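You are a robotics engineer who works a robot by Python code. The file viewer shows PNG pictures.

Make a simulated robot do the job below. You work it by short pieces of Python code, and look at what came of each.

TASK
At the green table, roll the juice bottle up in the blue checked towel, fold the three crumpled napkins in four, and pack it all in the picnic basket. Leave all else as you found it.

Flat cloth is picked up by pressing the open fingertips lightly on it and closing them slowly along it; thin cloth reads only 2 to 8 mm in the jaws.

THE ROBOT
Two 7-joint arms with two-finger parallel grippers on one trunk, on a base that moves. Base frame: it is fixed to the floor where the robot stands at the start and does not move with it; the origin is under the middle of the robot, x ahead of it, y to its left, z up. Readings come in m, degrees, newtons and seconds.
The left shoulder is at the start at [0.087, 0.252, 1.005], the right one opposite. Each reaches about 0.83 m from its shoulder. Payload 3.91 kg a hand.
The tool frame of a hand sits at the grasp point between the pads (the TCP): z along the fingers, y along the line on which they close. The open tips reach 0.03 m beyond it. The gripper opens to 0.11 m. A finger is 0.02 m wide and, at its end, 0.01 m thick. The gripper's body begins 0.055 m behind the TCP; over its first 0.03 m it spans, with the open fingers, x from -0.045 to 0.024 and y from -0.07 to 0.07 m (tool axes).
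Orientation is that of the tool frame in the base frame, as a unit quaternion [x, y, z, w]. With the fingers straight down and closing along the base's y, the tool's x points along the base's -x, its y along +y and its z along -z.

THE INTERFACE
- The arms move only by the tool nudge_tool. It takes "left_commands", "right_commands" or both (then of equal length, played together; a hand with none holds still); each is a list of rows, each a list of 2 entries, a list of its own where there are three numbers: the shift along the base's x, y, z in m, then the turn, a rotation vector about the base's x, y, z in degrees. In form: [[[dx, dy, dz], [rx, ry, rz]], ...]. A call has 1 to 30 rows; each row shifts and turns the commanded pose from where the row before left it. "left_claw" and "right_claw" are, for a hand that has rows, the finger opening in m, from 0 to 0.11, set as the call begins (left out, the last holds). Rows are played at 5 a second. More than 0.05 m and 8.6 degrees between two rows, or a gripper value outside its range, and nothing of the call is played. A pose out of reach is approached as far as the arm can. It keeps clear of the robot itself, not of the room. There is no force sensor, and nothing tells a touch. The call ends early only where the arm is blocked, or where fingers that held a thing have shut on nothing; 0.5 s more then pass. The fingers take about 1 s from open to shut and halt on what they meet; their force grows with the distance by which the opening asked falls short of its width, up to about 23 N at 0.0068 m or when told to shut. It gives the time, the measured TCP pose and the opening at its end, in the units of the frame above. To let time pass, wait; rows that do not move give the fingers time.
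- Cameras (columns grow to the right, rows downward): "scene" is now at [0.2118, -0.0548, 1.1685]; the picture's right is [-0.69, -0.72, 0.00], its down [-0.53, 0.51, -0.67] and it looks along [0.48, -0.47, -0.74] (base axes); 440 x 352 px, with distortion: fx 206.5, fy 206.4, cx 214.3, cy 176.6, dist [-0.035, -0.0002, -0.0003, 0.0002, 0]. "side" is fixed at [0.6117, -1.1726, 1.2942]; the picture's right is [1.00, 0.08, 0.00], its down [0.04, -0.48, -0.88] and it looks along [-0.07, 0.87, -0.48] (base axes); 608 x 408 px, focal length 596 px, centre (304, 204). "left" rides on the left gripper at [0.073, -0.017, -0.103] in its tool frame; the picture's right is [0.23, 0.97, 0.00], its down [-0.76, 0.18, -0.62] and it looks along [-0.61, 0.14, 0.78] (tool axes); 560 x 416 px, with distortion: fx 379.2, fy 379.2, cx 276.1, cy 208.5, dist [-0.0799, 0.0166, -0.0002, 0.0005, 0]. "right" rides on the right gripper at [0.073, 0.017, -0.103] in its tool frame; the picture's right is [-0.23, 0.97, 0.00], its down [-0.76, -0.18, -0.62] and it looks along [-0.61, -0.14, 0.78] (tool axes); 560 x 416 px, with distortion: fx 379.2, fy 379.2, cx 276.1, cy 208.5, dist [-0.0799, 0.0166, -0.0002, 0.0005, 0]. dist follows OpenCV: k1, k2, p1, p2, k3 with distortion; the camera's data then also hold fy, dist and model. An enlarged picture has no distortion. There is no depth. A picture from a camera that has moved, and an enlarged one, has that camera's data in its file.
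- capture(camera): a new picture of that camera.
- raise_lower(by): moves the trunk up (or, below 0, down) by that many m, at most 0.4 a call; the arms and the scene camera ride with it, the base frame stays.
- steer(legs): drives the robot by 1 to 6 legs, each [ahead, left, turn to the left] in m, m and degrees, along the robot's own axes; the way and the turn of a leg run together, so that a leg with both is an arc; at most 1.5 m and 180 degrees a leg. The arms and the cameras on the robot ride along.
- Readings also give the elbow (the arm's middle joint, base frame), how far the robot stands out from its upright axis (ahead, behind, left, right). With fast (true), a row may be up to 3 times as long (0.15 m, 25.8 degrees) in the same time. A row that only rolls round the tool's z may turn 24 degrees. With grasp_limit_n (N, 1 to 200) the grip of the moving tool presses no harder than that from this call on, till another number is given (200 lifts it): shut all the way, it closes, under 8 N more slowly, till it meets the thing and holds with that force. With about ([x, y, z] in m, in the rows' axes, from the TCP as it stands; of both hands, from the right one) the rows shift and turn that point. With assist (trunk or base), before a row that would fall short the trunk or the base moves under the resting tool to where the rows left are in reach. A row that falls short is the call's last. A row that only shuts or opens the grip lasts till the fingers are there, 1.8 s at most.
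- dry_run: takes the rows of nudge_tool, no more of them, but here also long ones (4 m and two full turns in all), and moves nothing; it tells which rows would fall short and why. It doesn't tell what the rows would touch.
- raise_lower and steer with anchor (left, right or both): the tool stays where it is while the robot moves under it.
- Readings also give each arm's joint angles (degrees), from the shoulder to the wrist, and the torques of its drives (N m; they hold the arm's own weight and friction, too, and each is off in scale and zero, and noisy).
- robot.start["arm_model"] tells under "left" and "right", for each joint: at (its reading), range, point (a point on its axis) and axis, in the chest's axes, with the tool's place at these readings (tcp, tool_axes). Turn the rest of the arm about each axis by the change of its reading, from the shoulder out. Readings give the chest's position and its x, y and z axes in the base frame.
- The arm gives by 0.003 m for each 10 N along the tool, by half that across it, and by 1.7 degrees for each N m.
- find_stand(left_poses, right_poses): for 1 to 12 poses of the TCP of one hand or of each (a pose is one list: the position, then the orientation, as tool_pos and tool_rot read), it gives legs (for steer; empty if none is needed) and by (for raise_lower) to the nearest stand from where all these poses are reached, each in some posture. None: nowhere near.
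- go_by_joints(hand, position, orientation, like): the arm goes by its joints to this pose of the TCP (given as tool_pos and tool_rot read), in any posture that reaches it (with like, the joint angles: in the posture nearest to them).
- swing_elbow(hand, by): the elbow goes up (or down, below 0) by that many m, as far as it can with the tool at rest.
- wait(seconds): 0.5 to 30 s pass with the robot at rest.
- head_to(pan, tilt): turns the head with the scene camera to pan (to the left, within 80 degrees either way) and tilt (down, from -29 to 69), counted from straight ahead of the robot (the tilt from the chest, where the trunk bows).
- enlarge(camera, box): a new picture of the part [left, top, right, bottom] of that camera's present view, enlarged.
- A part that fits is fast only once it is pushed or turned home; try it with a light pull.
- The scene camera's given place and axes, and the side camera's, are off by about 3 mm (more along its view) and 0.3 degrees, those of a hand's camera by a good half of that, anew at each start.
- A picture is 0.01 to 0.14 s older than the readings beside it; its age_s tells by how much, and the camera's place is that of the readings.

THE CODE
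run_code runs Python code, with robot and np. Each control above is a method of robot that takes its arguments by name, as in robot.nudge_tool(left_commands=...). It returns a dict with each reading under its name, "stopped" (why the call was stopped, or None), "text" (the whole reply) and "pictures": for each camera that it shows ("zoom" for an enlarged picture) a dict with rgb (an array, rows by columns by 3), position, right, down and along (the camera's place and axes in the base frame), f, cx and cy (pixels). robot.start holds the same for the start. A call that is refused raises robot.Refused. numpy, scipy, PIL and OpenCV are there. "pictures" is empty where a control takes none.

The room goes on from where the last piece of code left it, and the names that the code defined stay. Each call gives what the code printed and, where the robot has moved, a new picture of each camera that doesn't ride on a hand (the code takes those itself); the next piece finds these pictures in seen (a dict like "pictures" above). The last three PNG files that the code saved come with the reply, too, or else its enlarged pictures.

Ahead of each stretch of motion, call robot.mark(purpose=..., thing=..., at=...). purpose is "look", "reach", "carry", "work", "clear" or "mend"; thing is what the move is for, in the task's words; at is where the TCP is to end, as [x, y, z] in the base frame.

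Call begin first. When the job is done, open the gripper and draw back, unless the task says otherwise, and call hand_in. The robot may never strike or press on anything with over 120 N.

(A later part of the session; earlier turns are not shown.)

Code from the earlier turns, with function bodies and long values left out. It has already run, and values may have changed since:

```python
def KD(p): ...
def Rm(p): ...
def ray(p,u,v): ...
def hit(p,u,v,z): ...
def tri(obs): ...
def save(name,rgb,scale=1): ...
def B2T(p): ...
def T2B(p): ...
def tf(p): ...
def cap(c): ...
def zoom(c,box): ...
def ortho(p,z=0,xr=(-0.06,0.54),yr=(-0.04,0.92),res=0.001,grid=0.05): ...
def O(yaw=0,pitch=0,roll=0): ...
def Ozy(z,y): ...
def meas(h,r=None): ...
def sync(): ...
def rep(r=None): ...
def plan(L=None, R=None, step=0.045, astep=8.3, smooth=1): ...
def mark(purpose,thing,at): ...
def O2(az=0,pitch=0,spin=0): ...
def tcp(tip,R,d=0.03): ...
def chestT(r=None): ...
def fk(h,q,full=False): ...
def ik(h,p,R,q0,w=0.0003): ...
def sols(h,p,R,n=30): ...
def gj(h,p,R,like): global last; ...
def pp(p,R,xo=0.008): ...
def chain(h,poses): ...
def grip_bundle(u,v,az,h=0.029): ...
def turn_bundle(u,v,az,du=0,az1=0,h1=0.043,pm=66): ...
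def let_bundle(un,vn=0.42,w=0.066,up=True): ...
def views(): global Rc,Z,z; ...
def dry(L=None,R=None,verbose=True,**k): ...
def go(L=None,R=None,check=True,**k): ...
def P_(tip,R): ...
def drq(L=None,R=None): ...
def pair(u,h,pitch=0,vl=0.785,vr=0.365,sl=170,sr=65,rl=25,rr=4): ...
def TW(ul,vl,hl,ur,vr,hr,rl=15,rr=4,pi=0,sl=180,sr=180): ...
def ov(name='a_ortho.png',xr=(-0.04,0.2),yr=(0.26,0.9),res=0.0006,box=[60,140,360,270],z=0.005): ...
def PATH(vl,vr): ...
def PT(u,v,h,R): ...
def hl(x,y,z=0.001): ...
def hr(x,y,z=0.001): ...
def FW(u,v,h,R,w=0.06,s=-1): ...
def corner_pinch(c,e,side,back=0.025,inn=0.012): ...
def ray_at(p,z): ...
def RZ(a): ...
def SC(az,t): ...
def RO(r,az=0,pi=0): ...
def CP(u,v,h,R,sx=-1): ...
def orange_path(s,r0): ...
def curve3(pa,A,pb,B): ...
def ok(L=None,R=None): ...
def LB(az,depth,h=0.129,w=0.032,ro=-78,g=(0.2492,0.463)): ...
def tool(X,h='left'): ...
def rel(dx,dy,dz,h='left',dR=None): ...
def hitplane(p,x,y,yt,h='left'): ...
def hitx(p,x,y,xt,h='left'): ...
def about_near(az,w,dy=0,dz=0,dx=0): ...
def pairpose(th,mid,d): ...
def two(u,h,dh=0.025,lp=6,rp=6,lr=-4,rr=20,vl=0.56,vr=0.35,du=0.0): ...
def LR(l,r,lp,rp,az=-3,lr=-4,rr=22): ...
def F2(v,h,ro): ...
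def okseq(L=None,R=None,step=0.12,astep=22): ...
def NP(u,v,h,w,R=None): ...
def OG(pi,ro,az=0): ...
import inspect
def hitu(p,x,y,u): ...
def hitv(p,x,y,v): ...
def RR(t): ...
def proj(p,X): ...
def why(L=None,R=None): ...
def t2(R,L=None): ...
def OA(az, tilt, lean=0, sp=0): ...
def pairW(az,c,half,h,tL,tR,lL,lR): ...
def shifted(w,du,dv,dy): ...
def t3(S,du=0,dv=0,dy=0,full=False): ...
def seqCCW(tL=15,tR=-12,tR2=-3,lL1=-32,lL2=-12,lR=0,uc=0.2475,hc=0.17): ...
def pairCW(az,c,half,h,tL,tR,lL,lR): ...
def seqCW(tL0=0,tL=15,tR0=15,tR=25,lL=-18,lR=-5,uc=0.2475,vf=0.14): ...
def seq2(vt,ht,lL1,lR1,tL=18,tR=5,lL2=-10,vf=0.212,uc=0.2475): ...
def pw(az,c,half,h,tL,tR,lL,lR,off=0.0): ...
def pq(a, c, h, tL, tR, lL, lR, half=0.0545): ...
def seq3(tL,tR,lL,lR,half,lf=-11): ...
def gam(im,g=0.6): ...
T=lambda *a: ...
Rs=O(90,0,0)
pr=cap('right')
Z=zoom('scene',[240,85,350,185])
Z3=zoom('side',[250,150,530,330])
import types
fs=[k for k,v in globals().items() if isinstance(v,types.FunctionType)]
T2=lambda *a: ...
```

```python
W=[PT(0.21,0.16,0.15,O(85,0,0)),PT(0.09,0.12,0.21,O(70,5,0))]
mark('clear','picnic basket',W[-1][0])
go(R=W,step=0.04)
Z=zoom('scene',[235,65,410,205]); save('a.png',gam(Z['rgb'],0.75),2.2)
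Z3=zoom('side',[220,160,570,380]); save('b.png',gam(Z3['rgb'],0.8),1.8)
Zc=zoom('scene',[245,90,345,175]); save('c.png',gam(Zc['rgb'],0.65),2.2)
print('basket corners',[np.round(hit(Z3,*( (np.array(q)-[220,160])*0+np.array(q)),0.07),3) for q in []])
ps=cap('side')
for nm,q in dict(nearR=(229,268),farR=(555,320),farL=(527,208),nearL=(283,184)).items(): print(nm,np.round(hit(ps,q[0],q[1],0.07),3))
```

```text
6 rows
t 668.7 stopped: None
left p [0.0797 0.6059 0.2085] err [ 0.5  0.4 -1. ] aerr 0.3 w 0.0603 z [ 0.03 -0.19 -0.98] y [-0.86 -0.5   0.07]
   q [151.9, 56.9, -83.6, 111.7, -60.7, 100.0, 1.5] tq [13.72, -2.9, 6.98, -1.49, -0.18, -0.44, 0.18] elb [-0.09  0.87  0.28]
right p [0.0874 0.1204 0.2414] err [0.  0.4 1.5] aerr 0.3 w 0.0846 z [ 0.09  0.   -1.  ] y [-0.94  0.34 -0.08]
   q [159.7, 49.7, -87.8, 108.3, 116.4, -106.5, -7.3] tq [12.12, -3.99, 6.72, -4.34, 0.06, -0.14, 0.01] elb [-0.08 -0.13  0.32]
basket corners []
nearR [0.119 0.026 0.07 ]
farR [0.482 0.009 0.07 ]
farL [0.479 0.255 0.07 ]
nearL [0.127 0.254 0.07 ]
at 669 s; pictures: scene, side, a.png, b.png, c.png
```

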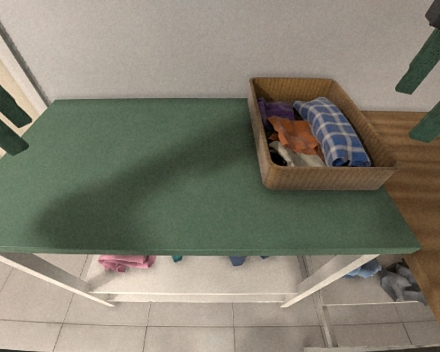

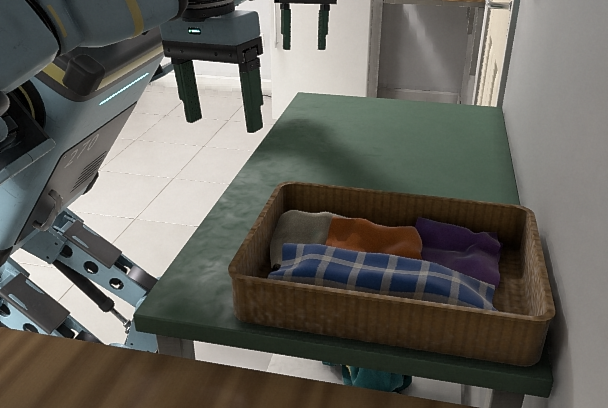

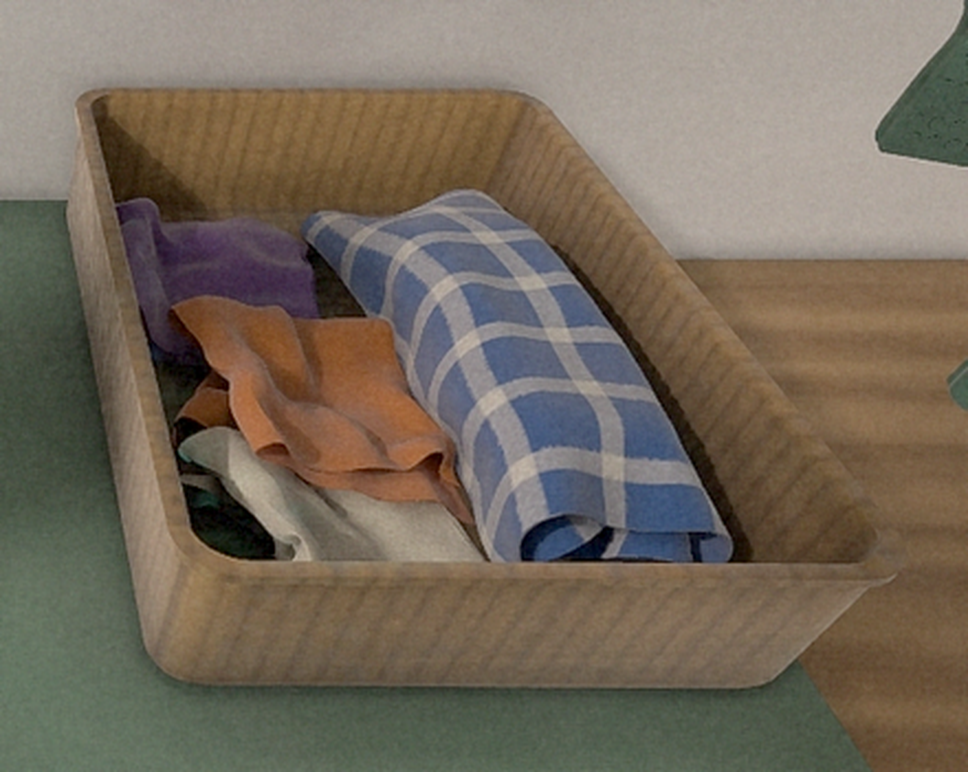

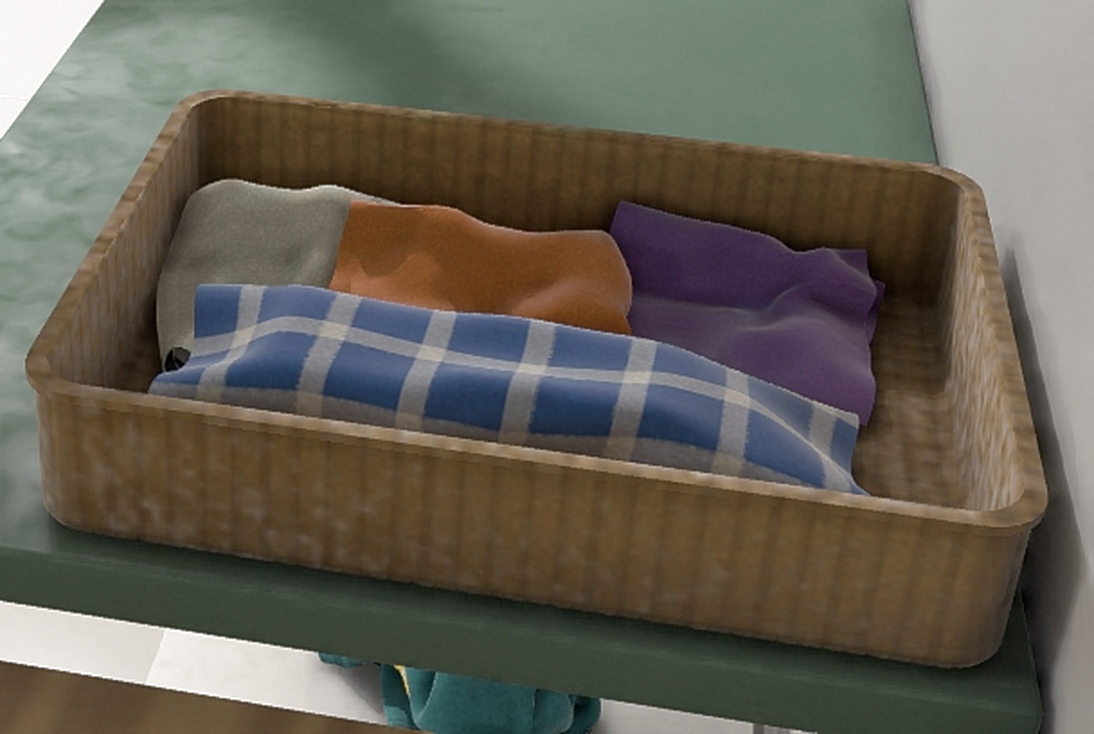

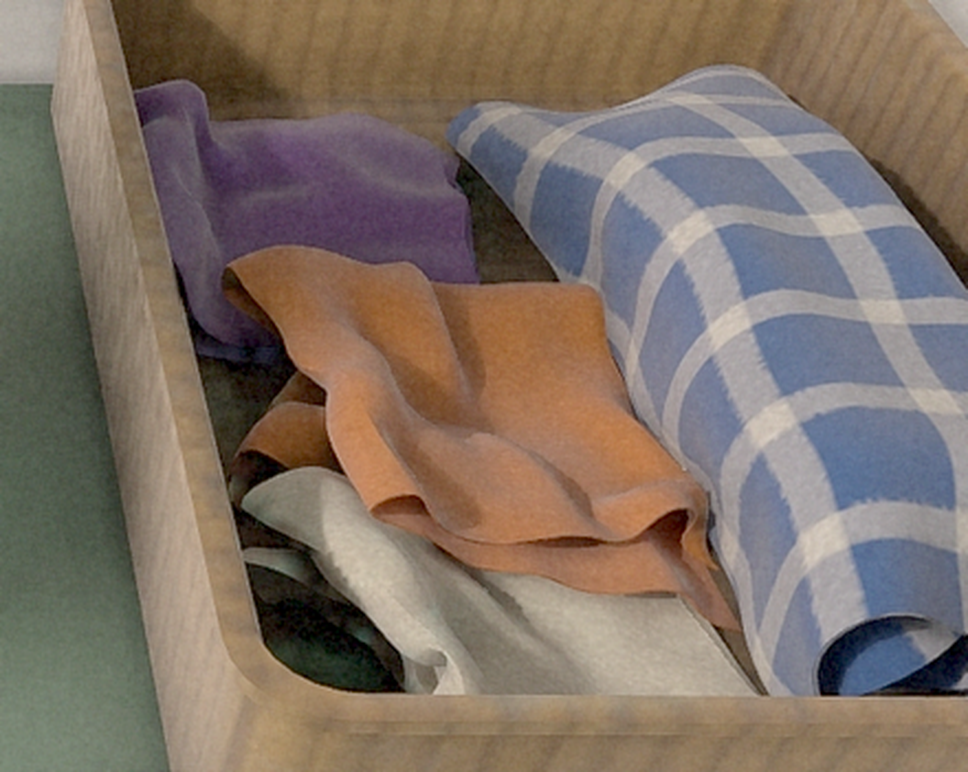

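```python
R0=O(0,0,0)
W=[PT(0.14,0.16,0.14,O(25,2,0)),PT(0.175,0.186,0.075,R0)]
print(okseq(R=W+[PT(0.175,0.174,0.008,R0),PT(0.175,0.184,0.06,R0),PT(0.285,0.18,0.06,R0),PT(0.285,0.174,0.008,R0)]))
mark('reach','beige napkin',PT(0.175,0.174,0.009,R0)[0])
go(R=W,rc=0.04)
pr=cap('right'); Zr=zoom('right',[100,0,500,297]); save('a.png',gam(Zr['rgb'],0.65),2)
Zc=zoom('scene',[245,90,345,175]); save('c.png',gam(Zc['rgb'],0.65),2.2)
Z3=zoom('side',[250,150,450,290]); save('b.png',gam(Z3['rgb'],0.8),1.7)
```

```text
(9, True)
10 rows
t 671.2 stopped: None
left p [0.0794 0.6059 0.2087] err [ 0.2  0.3 -0.8] aerr 0.2 w 0.0603 z [ 0.03 -0.19 -0.98] y [-0.86 -0.5   0.07]
   q [151.9, 56.9, -83.6, 111.7, -60.7, 100.0, 1.5] tq [13.27, -2.13, 6.9, -1.37, -0.24, -0.38, 0.05] elb [-0.09  0.87  0.28]
right p [0.1747 0.1857 0.1061] err [-0.3 -0.3  1.1] aerr 0.2 w 0.04 z [ 0. -0. -1.] y [-0.  1. -0.]
   q [149.3, 35.9, -102.9, 97.2, 109.0, -89.1, 59.0] tq [16.93, -0.77, 8.23, -2.81, -0.01, 0.03, 0.01] elb [-0.01 -0.06  0.29]
at 671 s; pictures: scene, side, a.png, c.png, b.png
```

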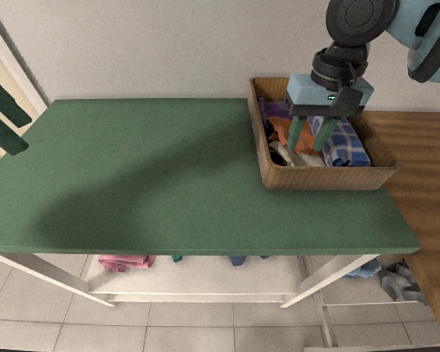

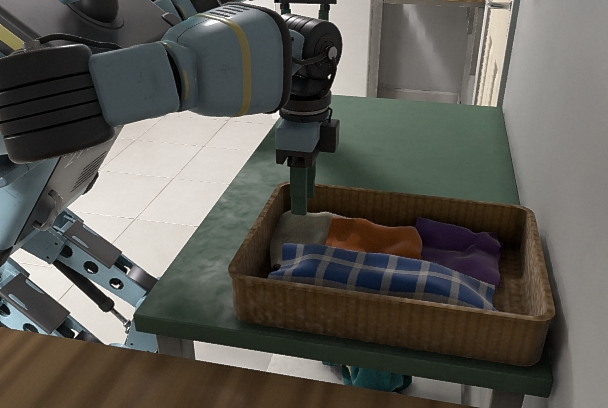

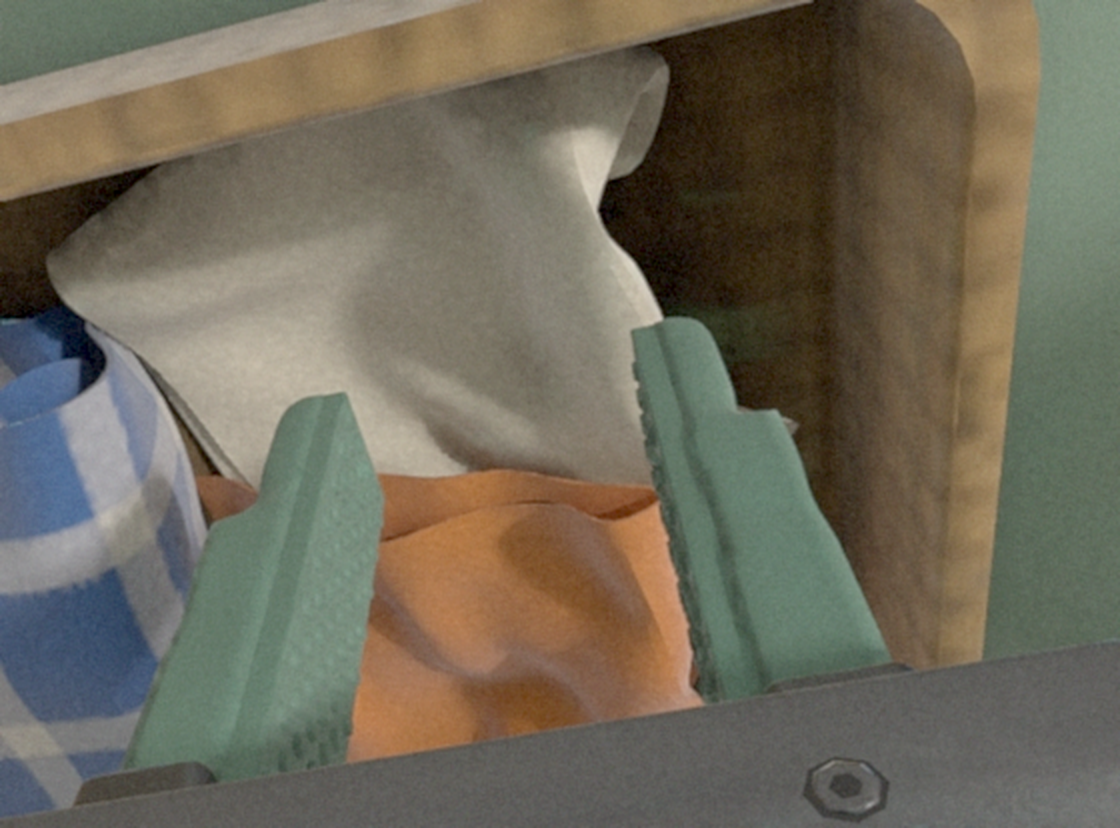

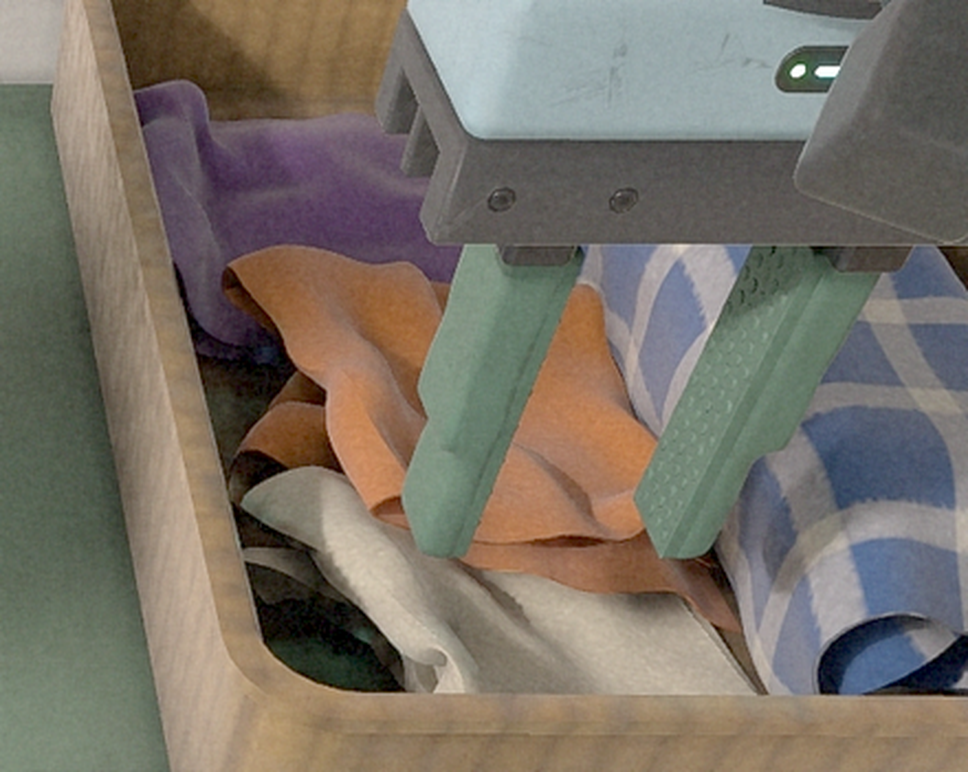

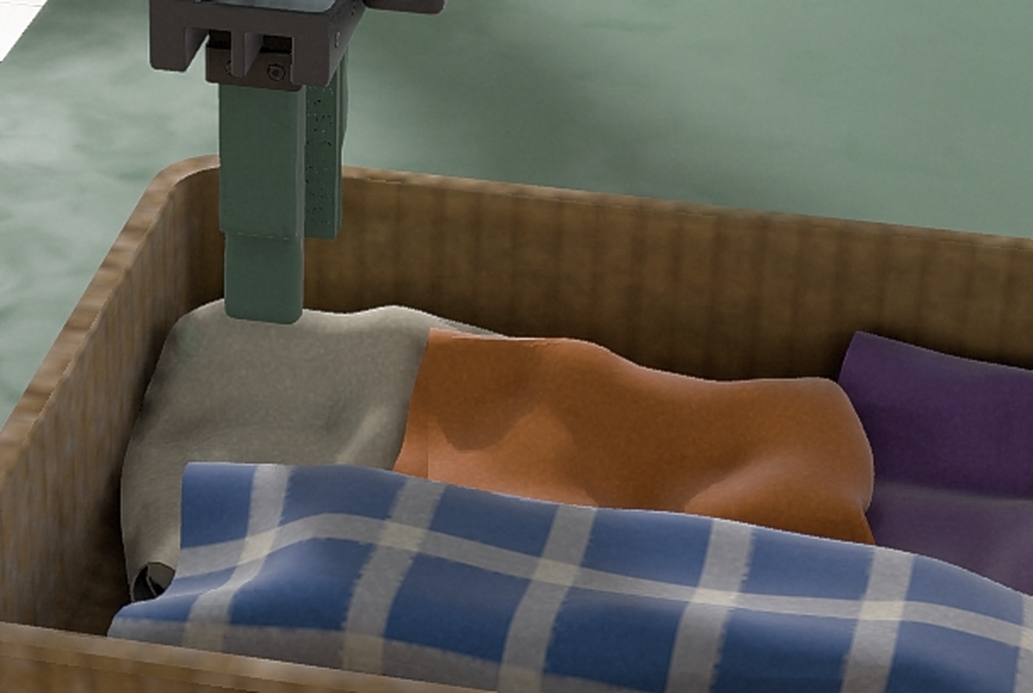

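```python
def both(x,y,nm):
    # point seen in the hand zoom: where along its ray, and where it falls in the side zoom
    for z in (0.02,0.03,0.04,0.05):
        X=hit(Zr,x/2,y/2,z); print(nm,np.round(X,3),np.round(proj(Z3,X)*1.7),np.round(proj(Zc,X)*2.2))
both(600,215,'notch'); both(640,50,'spine top'); both(660,320,'edge2'); both(795,425,'far corner'); both(655,120,'spine leg'); both(48,262,'free spine corner')
im=ortho(Zr,z=0.035,xr=(0.12,0.26),yr=(0.09,0.27),res=0.0002,grid=0.01); save('a.png',gam(im,0.65),1)
```

```text
notch [0.168 0.208 0.02 ] [282. 401.] [396. 702.]
notch [0.164 0.207 0.03 ] [270. 371.] [412. 684.]
notch [0.161 0.207 0.04 ] [258. 341.] [428. 666.]
notch [0.157 0.207 0.05 ] [246. 310.] [446. 646.]
spine top [0.142 0.218 0.02 ] [207. 373.] [373. 785.]
spine top [0.14  0.218 0.03 ] [199. 345.] [390. 764.]
spine top [0.138 0.217 0.04 ] [190. 316.] [408. 741.]
spine top [0.136 0.216 0.05 ] [182. 288.] [427. 718.]
edge2 [0.191 0.216 0.02 ] [363. 395.] [341. 633.]
edge2 [0.186 0.215 0.03 ] [348. 366.] [358. 618.]
edge2 [0.181 0.214 0.04 ] [332. 336.] [376. 602.]
edge2 [0.177 0.214 0.05 ] [316. 306.] [395. 585.]
far corner [0.221 0.241 0.02 ] [476. 365.] [220. 550.]
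far corner [0.214 0.239 0.03 ] [455. 337.] [240. 538.]
far corner [0.208 0.237 0.04 ] [434. 309.] [261. 525.]
far corner [0.202 0.235 0.05 ] [413. 281.] [283. 511.]
spine leg [0.154 0.22  0.02 ] [245. 375.] [358. 747.]
spine leg [0.151 0.219 0.03 ] [235. 347.] [375. 727.]
spine leg [0.148 0.218 0.04 ] [225. 319.] [394. 707.]
spine leg [0.145 0.217 0.05 ] [215. 290.] [413. 685.]
free spine corner [0.153 0.104 0.02 ] [144. 592.] [856. 750.]
free spine corner [0.15  0.109 0.03 ] [138. 549.] [857. 730.]
free spine corner [0.148 0.114 0.04 ] [132. 505.] [859. 709.]
free spine corner [0.145 0.12  0.05 ] [127. 462.] [861. 687.]
at 671 s; pictures: a.png
```

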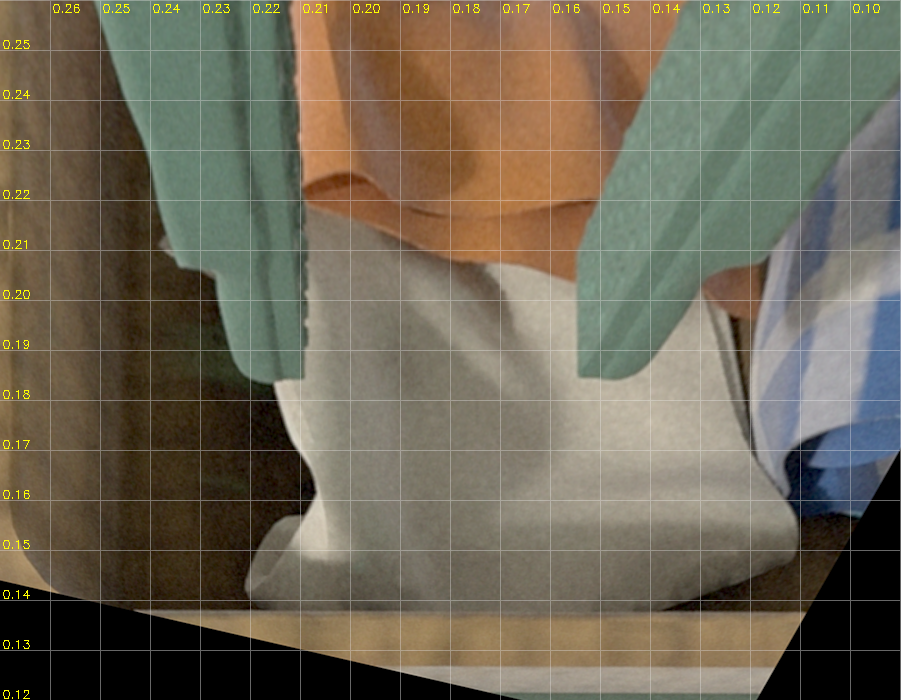

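```python
mark('work','beige napkin',PT(0.173,0.182,0.009,R0)[0])
go(R=[PT(0.173,0.180,0.05,R0),PT(0.173,0.179,0.034,R0),PT(0.173,0.166,0.015,R0),PT(0.173,0.165,0.009,R0)],step=[0.02,0.009,0.008,0.007])
Zr=zoom('right',[100,0,500,297]); save('a.png',gam(Zr['rgb'],0.65),2)
Zc=zoom('scene',[245,90,345,175]); save('c.png',gam(Zc['rgb'],0.65),2.2)
Z3=zoom('side',[250,150,450,290]); save('b.png',gam(Z3['rgb'],0.8),1.7)
```

```text
8 rows
t 673.0 stopped: None
left p [0.0791 0.606  0.2087] err [-0.1  0.5 -0.8] aerr 0.2 w 0.0603 z [ 0.03 -0.19 -0.98] y [-0.86 -0.5   0.07]
   q [151.8, 56.9, -83.7, 111.8, -60.8, 99.9, 1.5] tq [13.24, -2.41, 6.98, -1.61, -0.13, -0.4, 0.07] elb [-0.09  0.87  0.28]
right p [0.1723 0.1659 0.0429] err [-0.7  0.9  3.9] aerr 0.4 w 0.04 z [ 0.  0. -1.] y [-0.01  1.    0.  ]
   q [144.2, 39.6, -106.4, 101.6, 103.0, -83.0, 58.9] tq [14.43, -1.45, 6.45, -2.1, 0.0, -0.23, 0.09] elb [-0.01 -0.08  0.26]
at 673 s; pictures: scene, side, a.png, c.png, b.png
```

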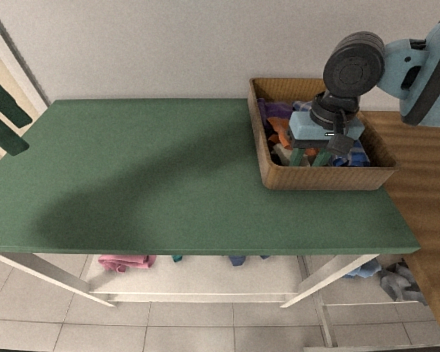

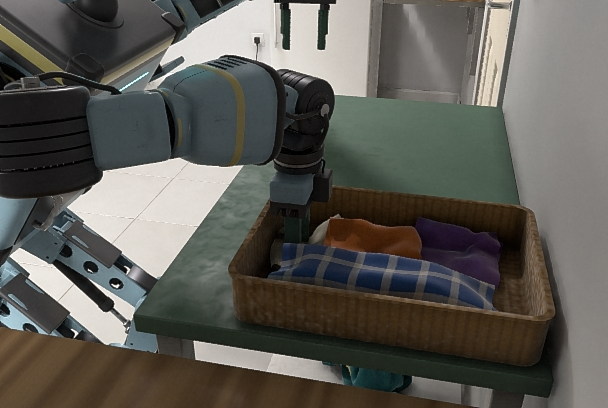

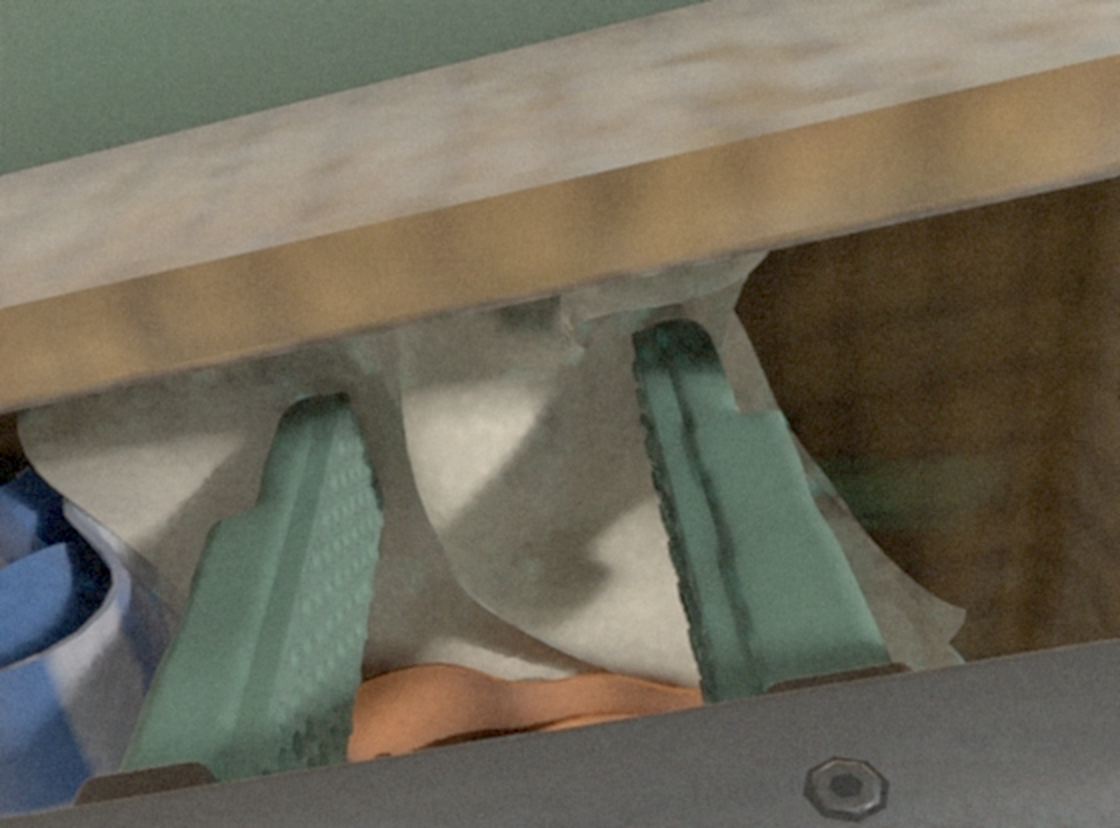

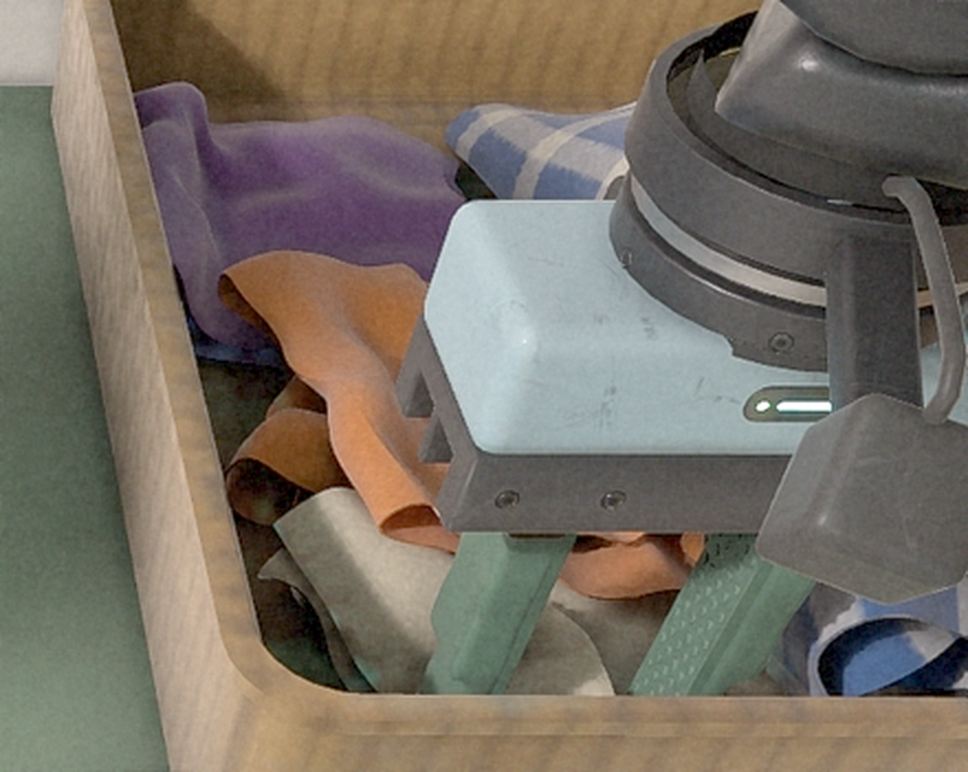

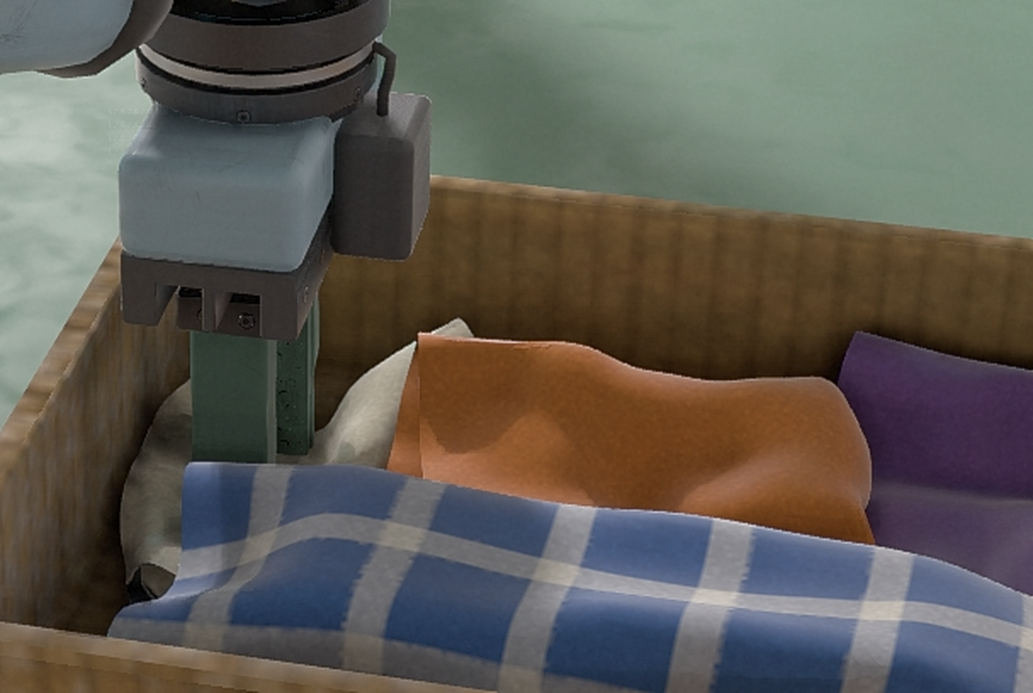

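```python
go(R=[PT(0.173,0.173,0.009,R0)],step=0.005,quiet=True)
go(R=[PT(0.173,0.1805,0.009,R0),None],rc=0.07,step=0.02)
Zr=zoom('right',[100,0,540,327]); save('a.png',gam(Zr['rgb'],0.65),2)
Zc=zoom('scene',[245,90,345,175]); save('c.png',gam(Zc['rgb'],0.65),2.2)
Z3=zoom('side',[250,150,450,290]); save('b.png',gam(Z3['rgb'],0.8),1.7)
```

```text
2 rows
t 674.5 stopped: None
left p [0.0792 0.6058 0.2087] err [ 0.   0.3 -0.8] aerr 0.2 w 0.0603 z [ 0.03 -0.19 -0.98] y [-0.86 -0.5   0.07]
   q [151.8, 56.9, -83.7, 111.7, -60.8, 100.0, 1.5] tq [13.17, -2.56, 7.06, -1.22, -0.07, -0.39, 0.14] elb [-0.09  0.87  0.28]
right p [0.172  0.1808 0.0414] err [-1.   0.3  2.4] aerr 0.4 w 0.0699 z [ 0. -0. -1.] y [-0.01  1.   -0.  ]
   q [143.7, 37.5, -105.9, 101.1, 103.0, -82.9, 60.7] tq [16.04, -0.86, 7.37, -2.33, 0.04, -0.13, 0.06] elb [-0.   -0.07  0.26]
at 674 s; pictures: scene, side, a.png, c.png, b.png
```

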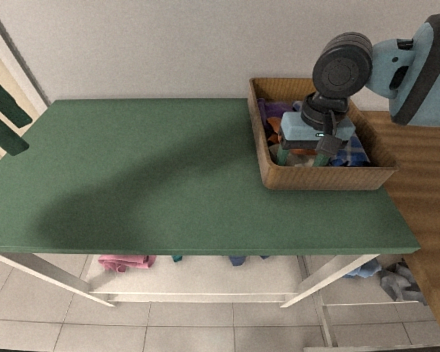

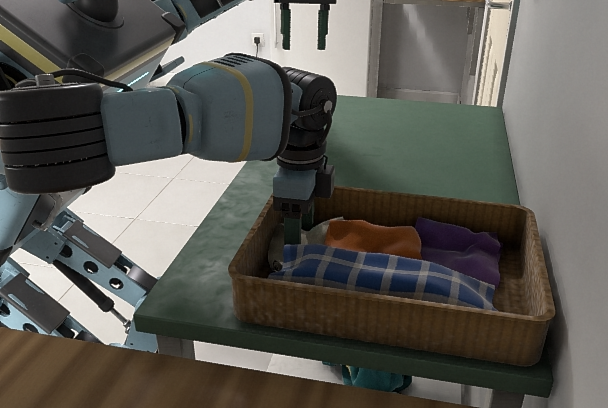

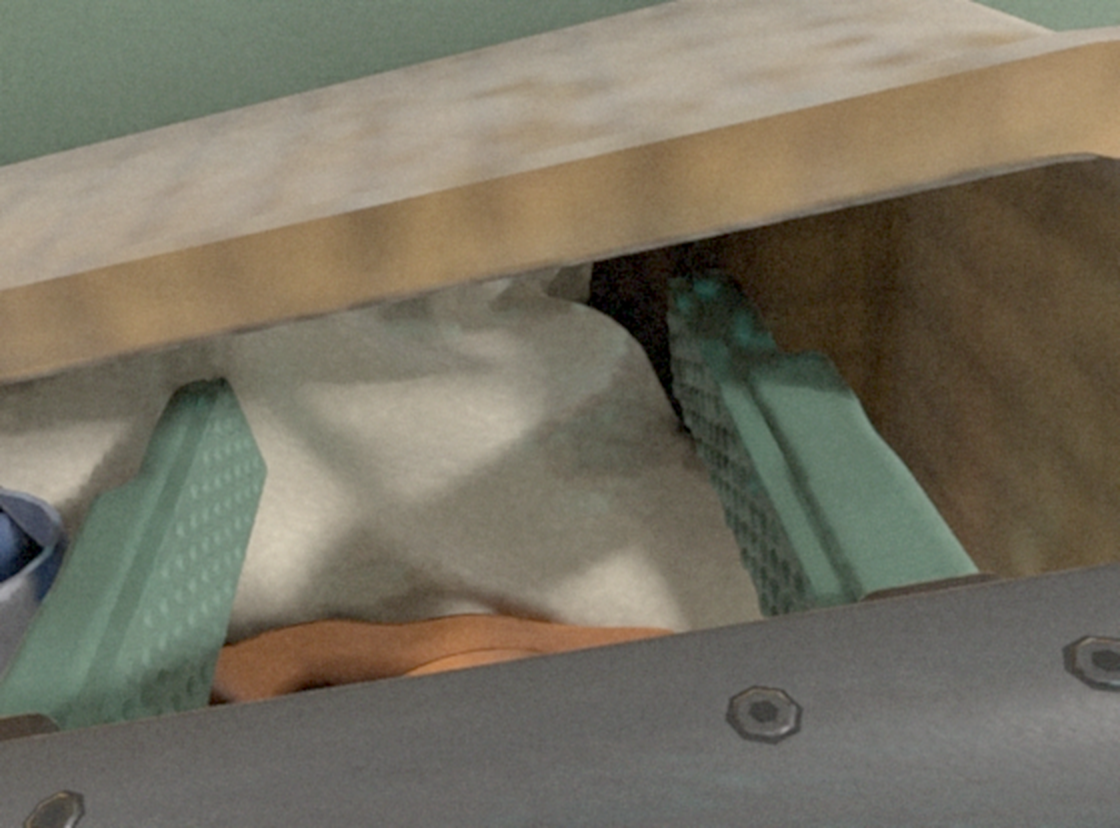

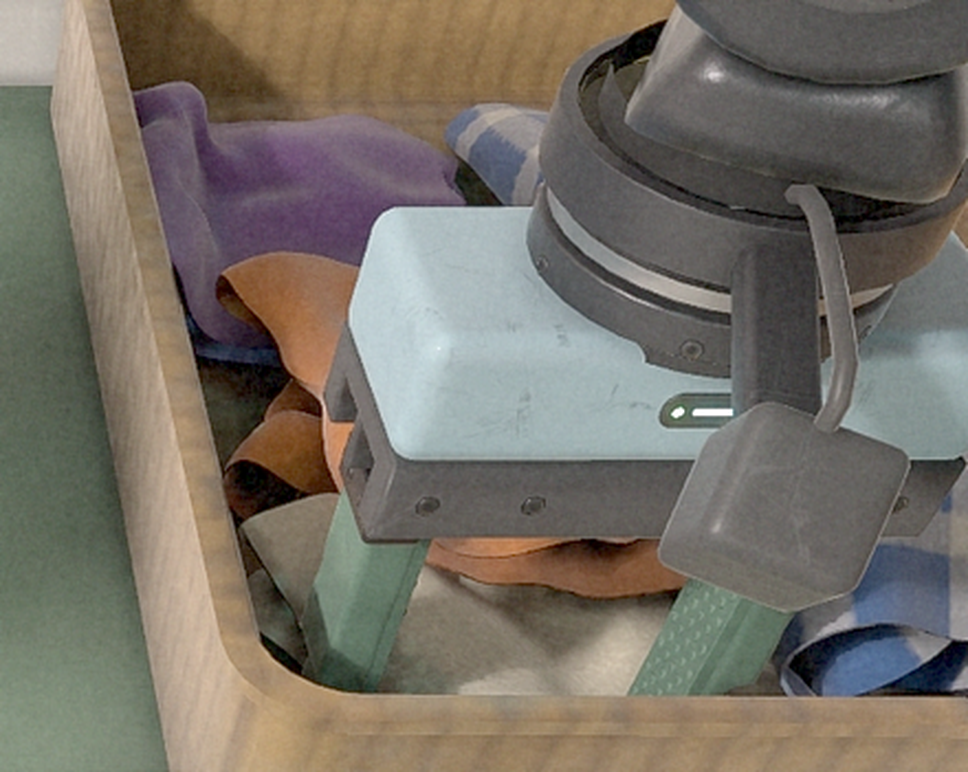

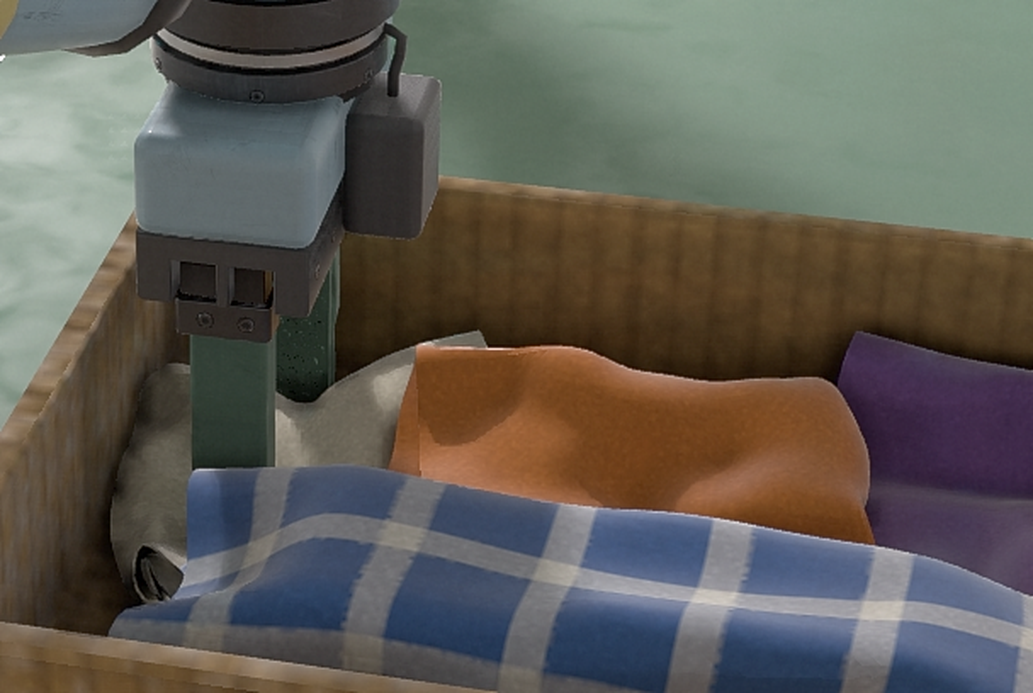

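```python
go(R=[PT(0.173,0.182,0.035,R0),PT(0.19,0.19,0.085,R0)],step=[0.013,0.03])
Zr=zoom('right',[60,0,540,356]); save('a.png',gam(Zr['rgb'],0.65),2)
Zc=zoom('scene',[245,90,345,175]); save('c.png',gam(Zc['rgb'],0.65),2.2)
Z3=zoom('side',[250,150,450,290]); save('b.png',gam(Z3['rgb'],0.8),1.7)
```

```text
5 rows
t 675.9 stopped: None
left p [0.0793 0.6057 0.2087] err [ 0.1  0.2 -0.8] aerr 0.2 w 0.0603 z [ 0.03 -0.19 -0.98] y [-0.86 -0.5   0.07]
   q [152.0, 56.9, -83.6, 111.7, -60.7, 100.1, 1.5] tq [13.38, -2.38, 7.09, -1.82, -0.14, -0.34, 0.17] elb [-0.09  0.87  0.28]
right p [0.1893 0.1904 0.117 ] err [-0.7  0.4  2. ] aerr 0.4 w 0.0702 z [ 0.  0. -1.] y [-0.01  1.    0.  ]
   q [149.3, 33.6, -102.1, 92.6, 109.5, -90.6, 56.8] tq [17.65, -1.39, 8.21, -2.73, 0.09, -0.08, 0.05] elb [-0.   -0.05  0.29]
at 676 s; pictures: scene, side, a.png, c.png, b.png
```

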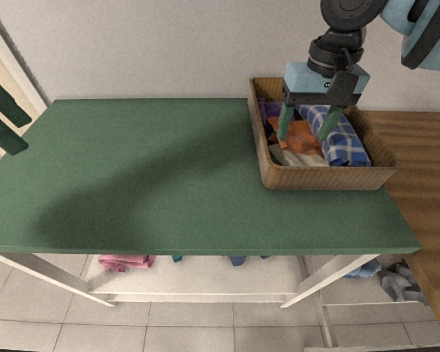

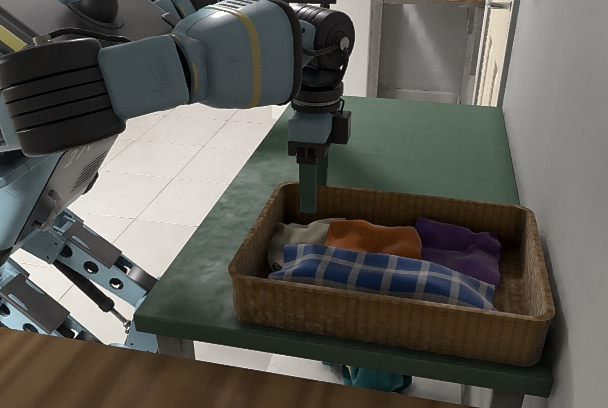

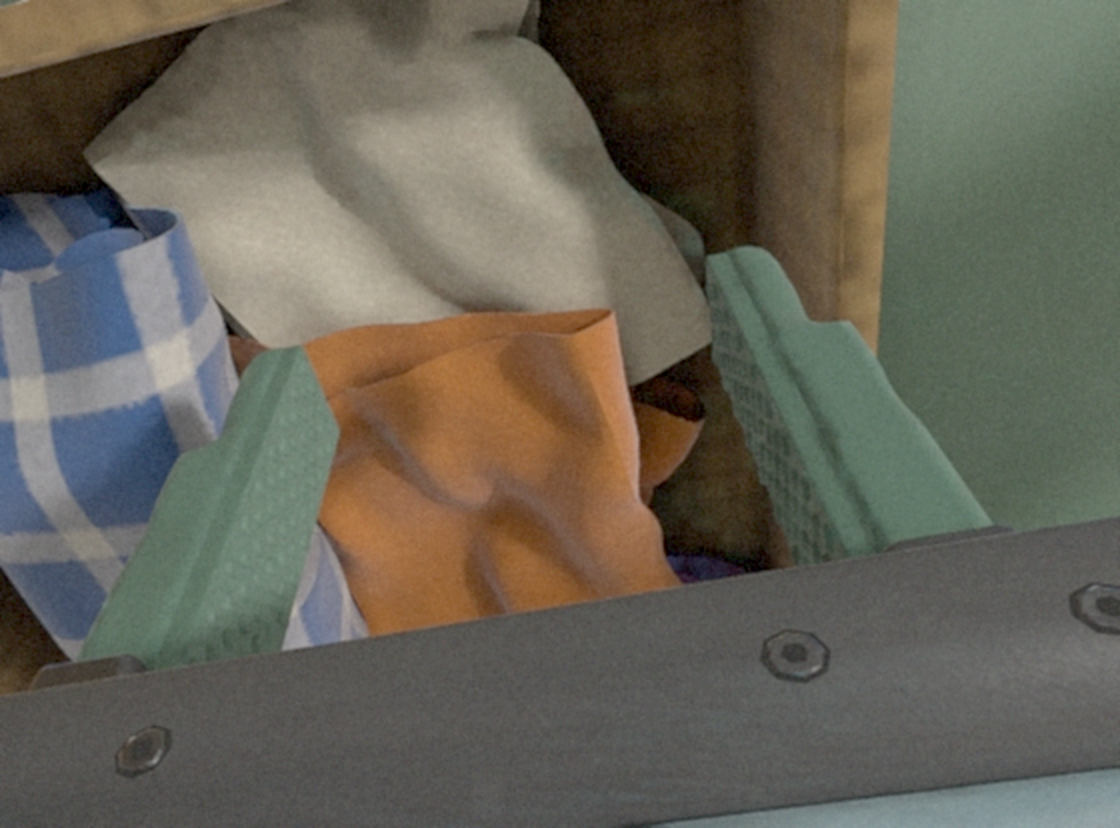

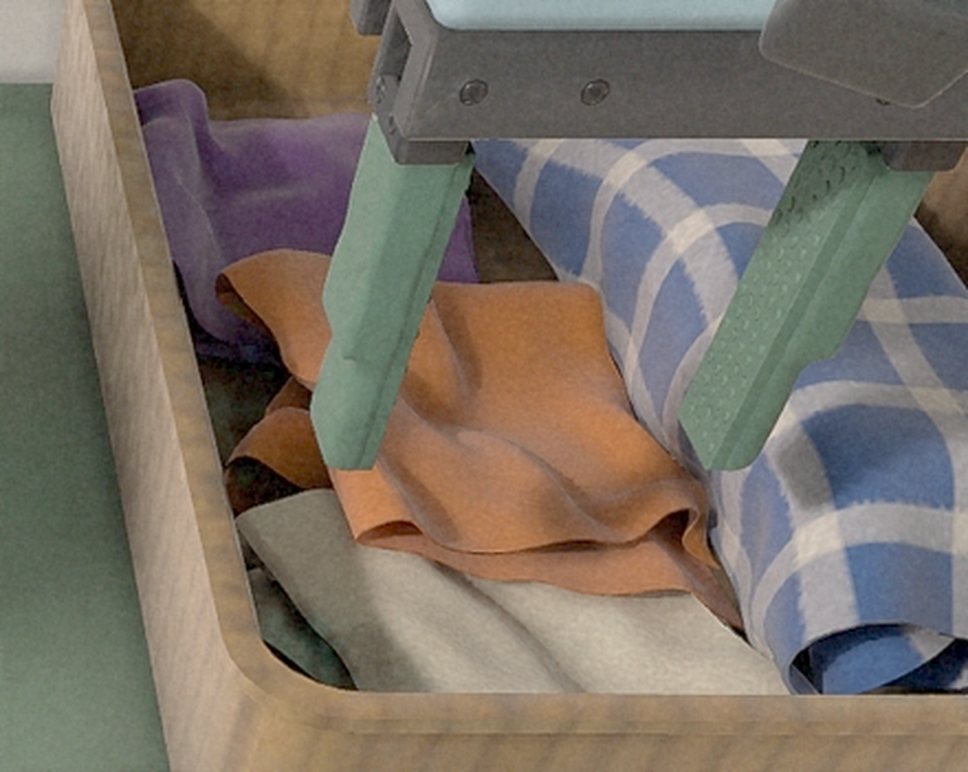

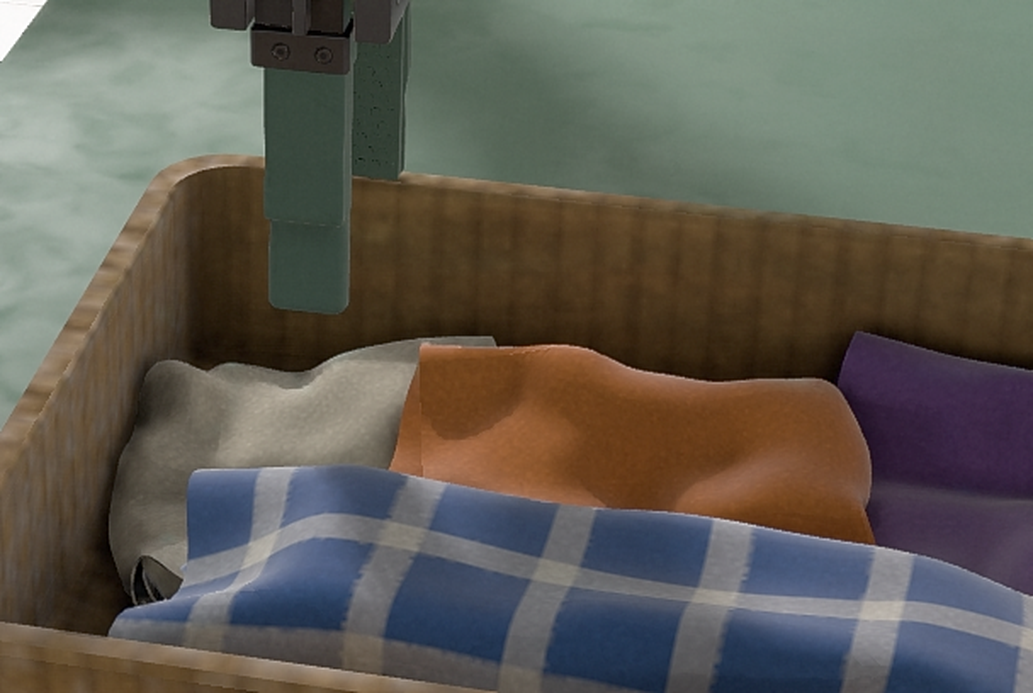

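```python
prr=cap('right')
im=ortho(prr,z=0.022,xr=(0.11,0.35),yr=(0.07,0.27),res=0.00027,grid=0.01); save('a.png',gam(im,0.65),1)
T2=lambda *a: (lambda r:(np.round(r[0],3),np.round(r[1].max(),4)))(tri([(p,x/s,y/s) for p,x,y,s in a]))
print('orange top fold corner',T2((Z3,422,345,1.7),(Zr,611,311,2),(Zc,358,540,2.2)))
print('beige top fold corner',T2((Z3,493,337,1.7),(Zr,711,343,2),(Zc,236,520,2.2)))
print('beige spine free corner',T2((Z3,138,560,1.7),(Zr,85,153,2)))
print('beige edge',T2((Z3,235,363,1.7),(Zr,535,42,2)))
print('orange spine corner',T2((Z3,830,380,1.7),(Zc,220,275,2.2)))
print('orange edge mid',T2((Z3,640,370,1.7),(Zr,645,505,2)))
print('orange bottom loop',T2((Zr,703,410,2),(Zc,226,470,2.2)))
```

```text
orange top fold corner (array([0.208, 0.213, 0.039]), np.float64(0.0032))
beige top fold corner (array([0.226, 0.237, 0.03 ]), np.float64(0.0039))
beige spine free corner (array([0.152, 0.104, 0.03 ]), np.float64(0.0001))
beige edge (array([0.153, 0.206, 0.032]), np.float64(0.0011))
orange spine corner (array([0.324, 0.228, 0.034]), np.float64(0.0024))
orange edge mid (array([0.272, 0.213, 0.04 ]), np.float64(0.0006))
orange bottom loop (array([0.258, 0.233, 0.016]), np.float64(0.0015))
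at 676 s; pictures: a.png
```

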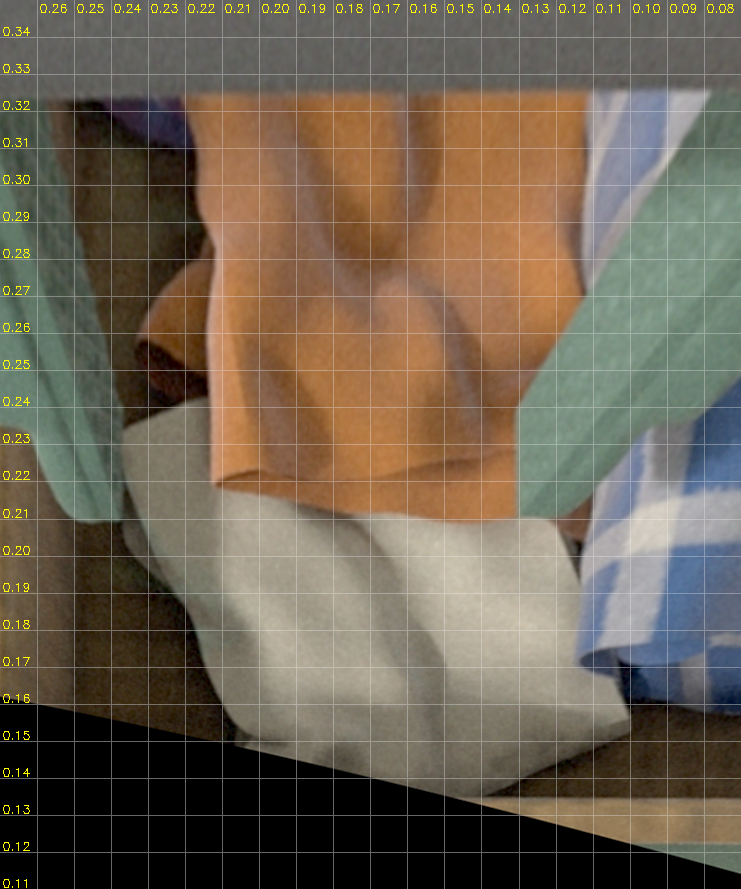

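```python
mark('work','orange napkin',PT(0.28,0.18,0.009,R0)[0])
go(R=[PT(0.26,0.174,0.07,R0),PT(0.28,0.171,0.045,R0),PT(0.28,0.170,0.018,R0),PT(0.28,0.169,0.009,R0)],rc=0.045,step=[0.03,0.02,0.01,0.006])
Zr=zoom('right',[60,0,540,356]); save('a.png',gam(Zr['rgb'],0.65),2)
Zc=zoom('scene',[245,90,345,175]); save('c.png',gam(Zc['rgb'],0.65),2.2)
Z3=zoom('side',[250,150,450,290]); save('b.png',gam(Z3['rgb'],0.8),1.7)
```

```text
10 rows
t 678.1 stopped: None
left p [0.0792 0.6059 0.2087] err [-0.   0.4 -0.8] aerr 0.2 w 0.0603 z [ 0.03 -0.19 -0.98] y [-0.86 -0.5   0.07]
   q [151.7, 57.0, -83.8, 111.8, -60.9, 99.8, 1.4] tq [13.48, -2.34, 6.35, -1.75, -0.16, -0.39, 0.13] elb [-0.09  0.87  0.28]
right p [0.2801 0.1693 0.0418] err [0.1 0.3 2.8] aerr 0.3 w 0.0451 z [-0.  0. -1.] y [-0.  1.  0.]
   q [138.8, 26.2, -105.4, 69.8, 104.6, -85.5, 41.3] tq [18.69, -0.62, 6.73, -2.19, 0.05, -0.15, 0.02] elb [ 0.03 -0.01  0.25]
at 678 s; pictures: scene, side, a.png, c.png, b.png
```

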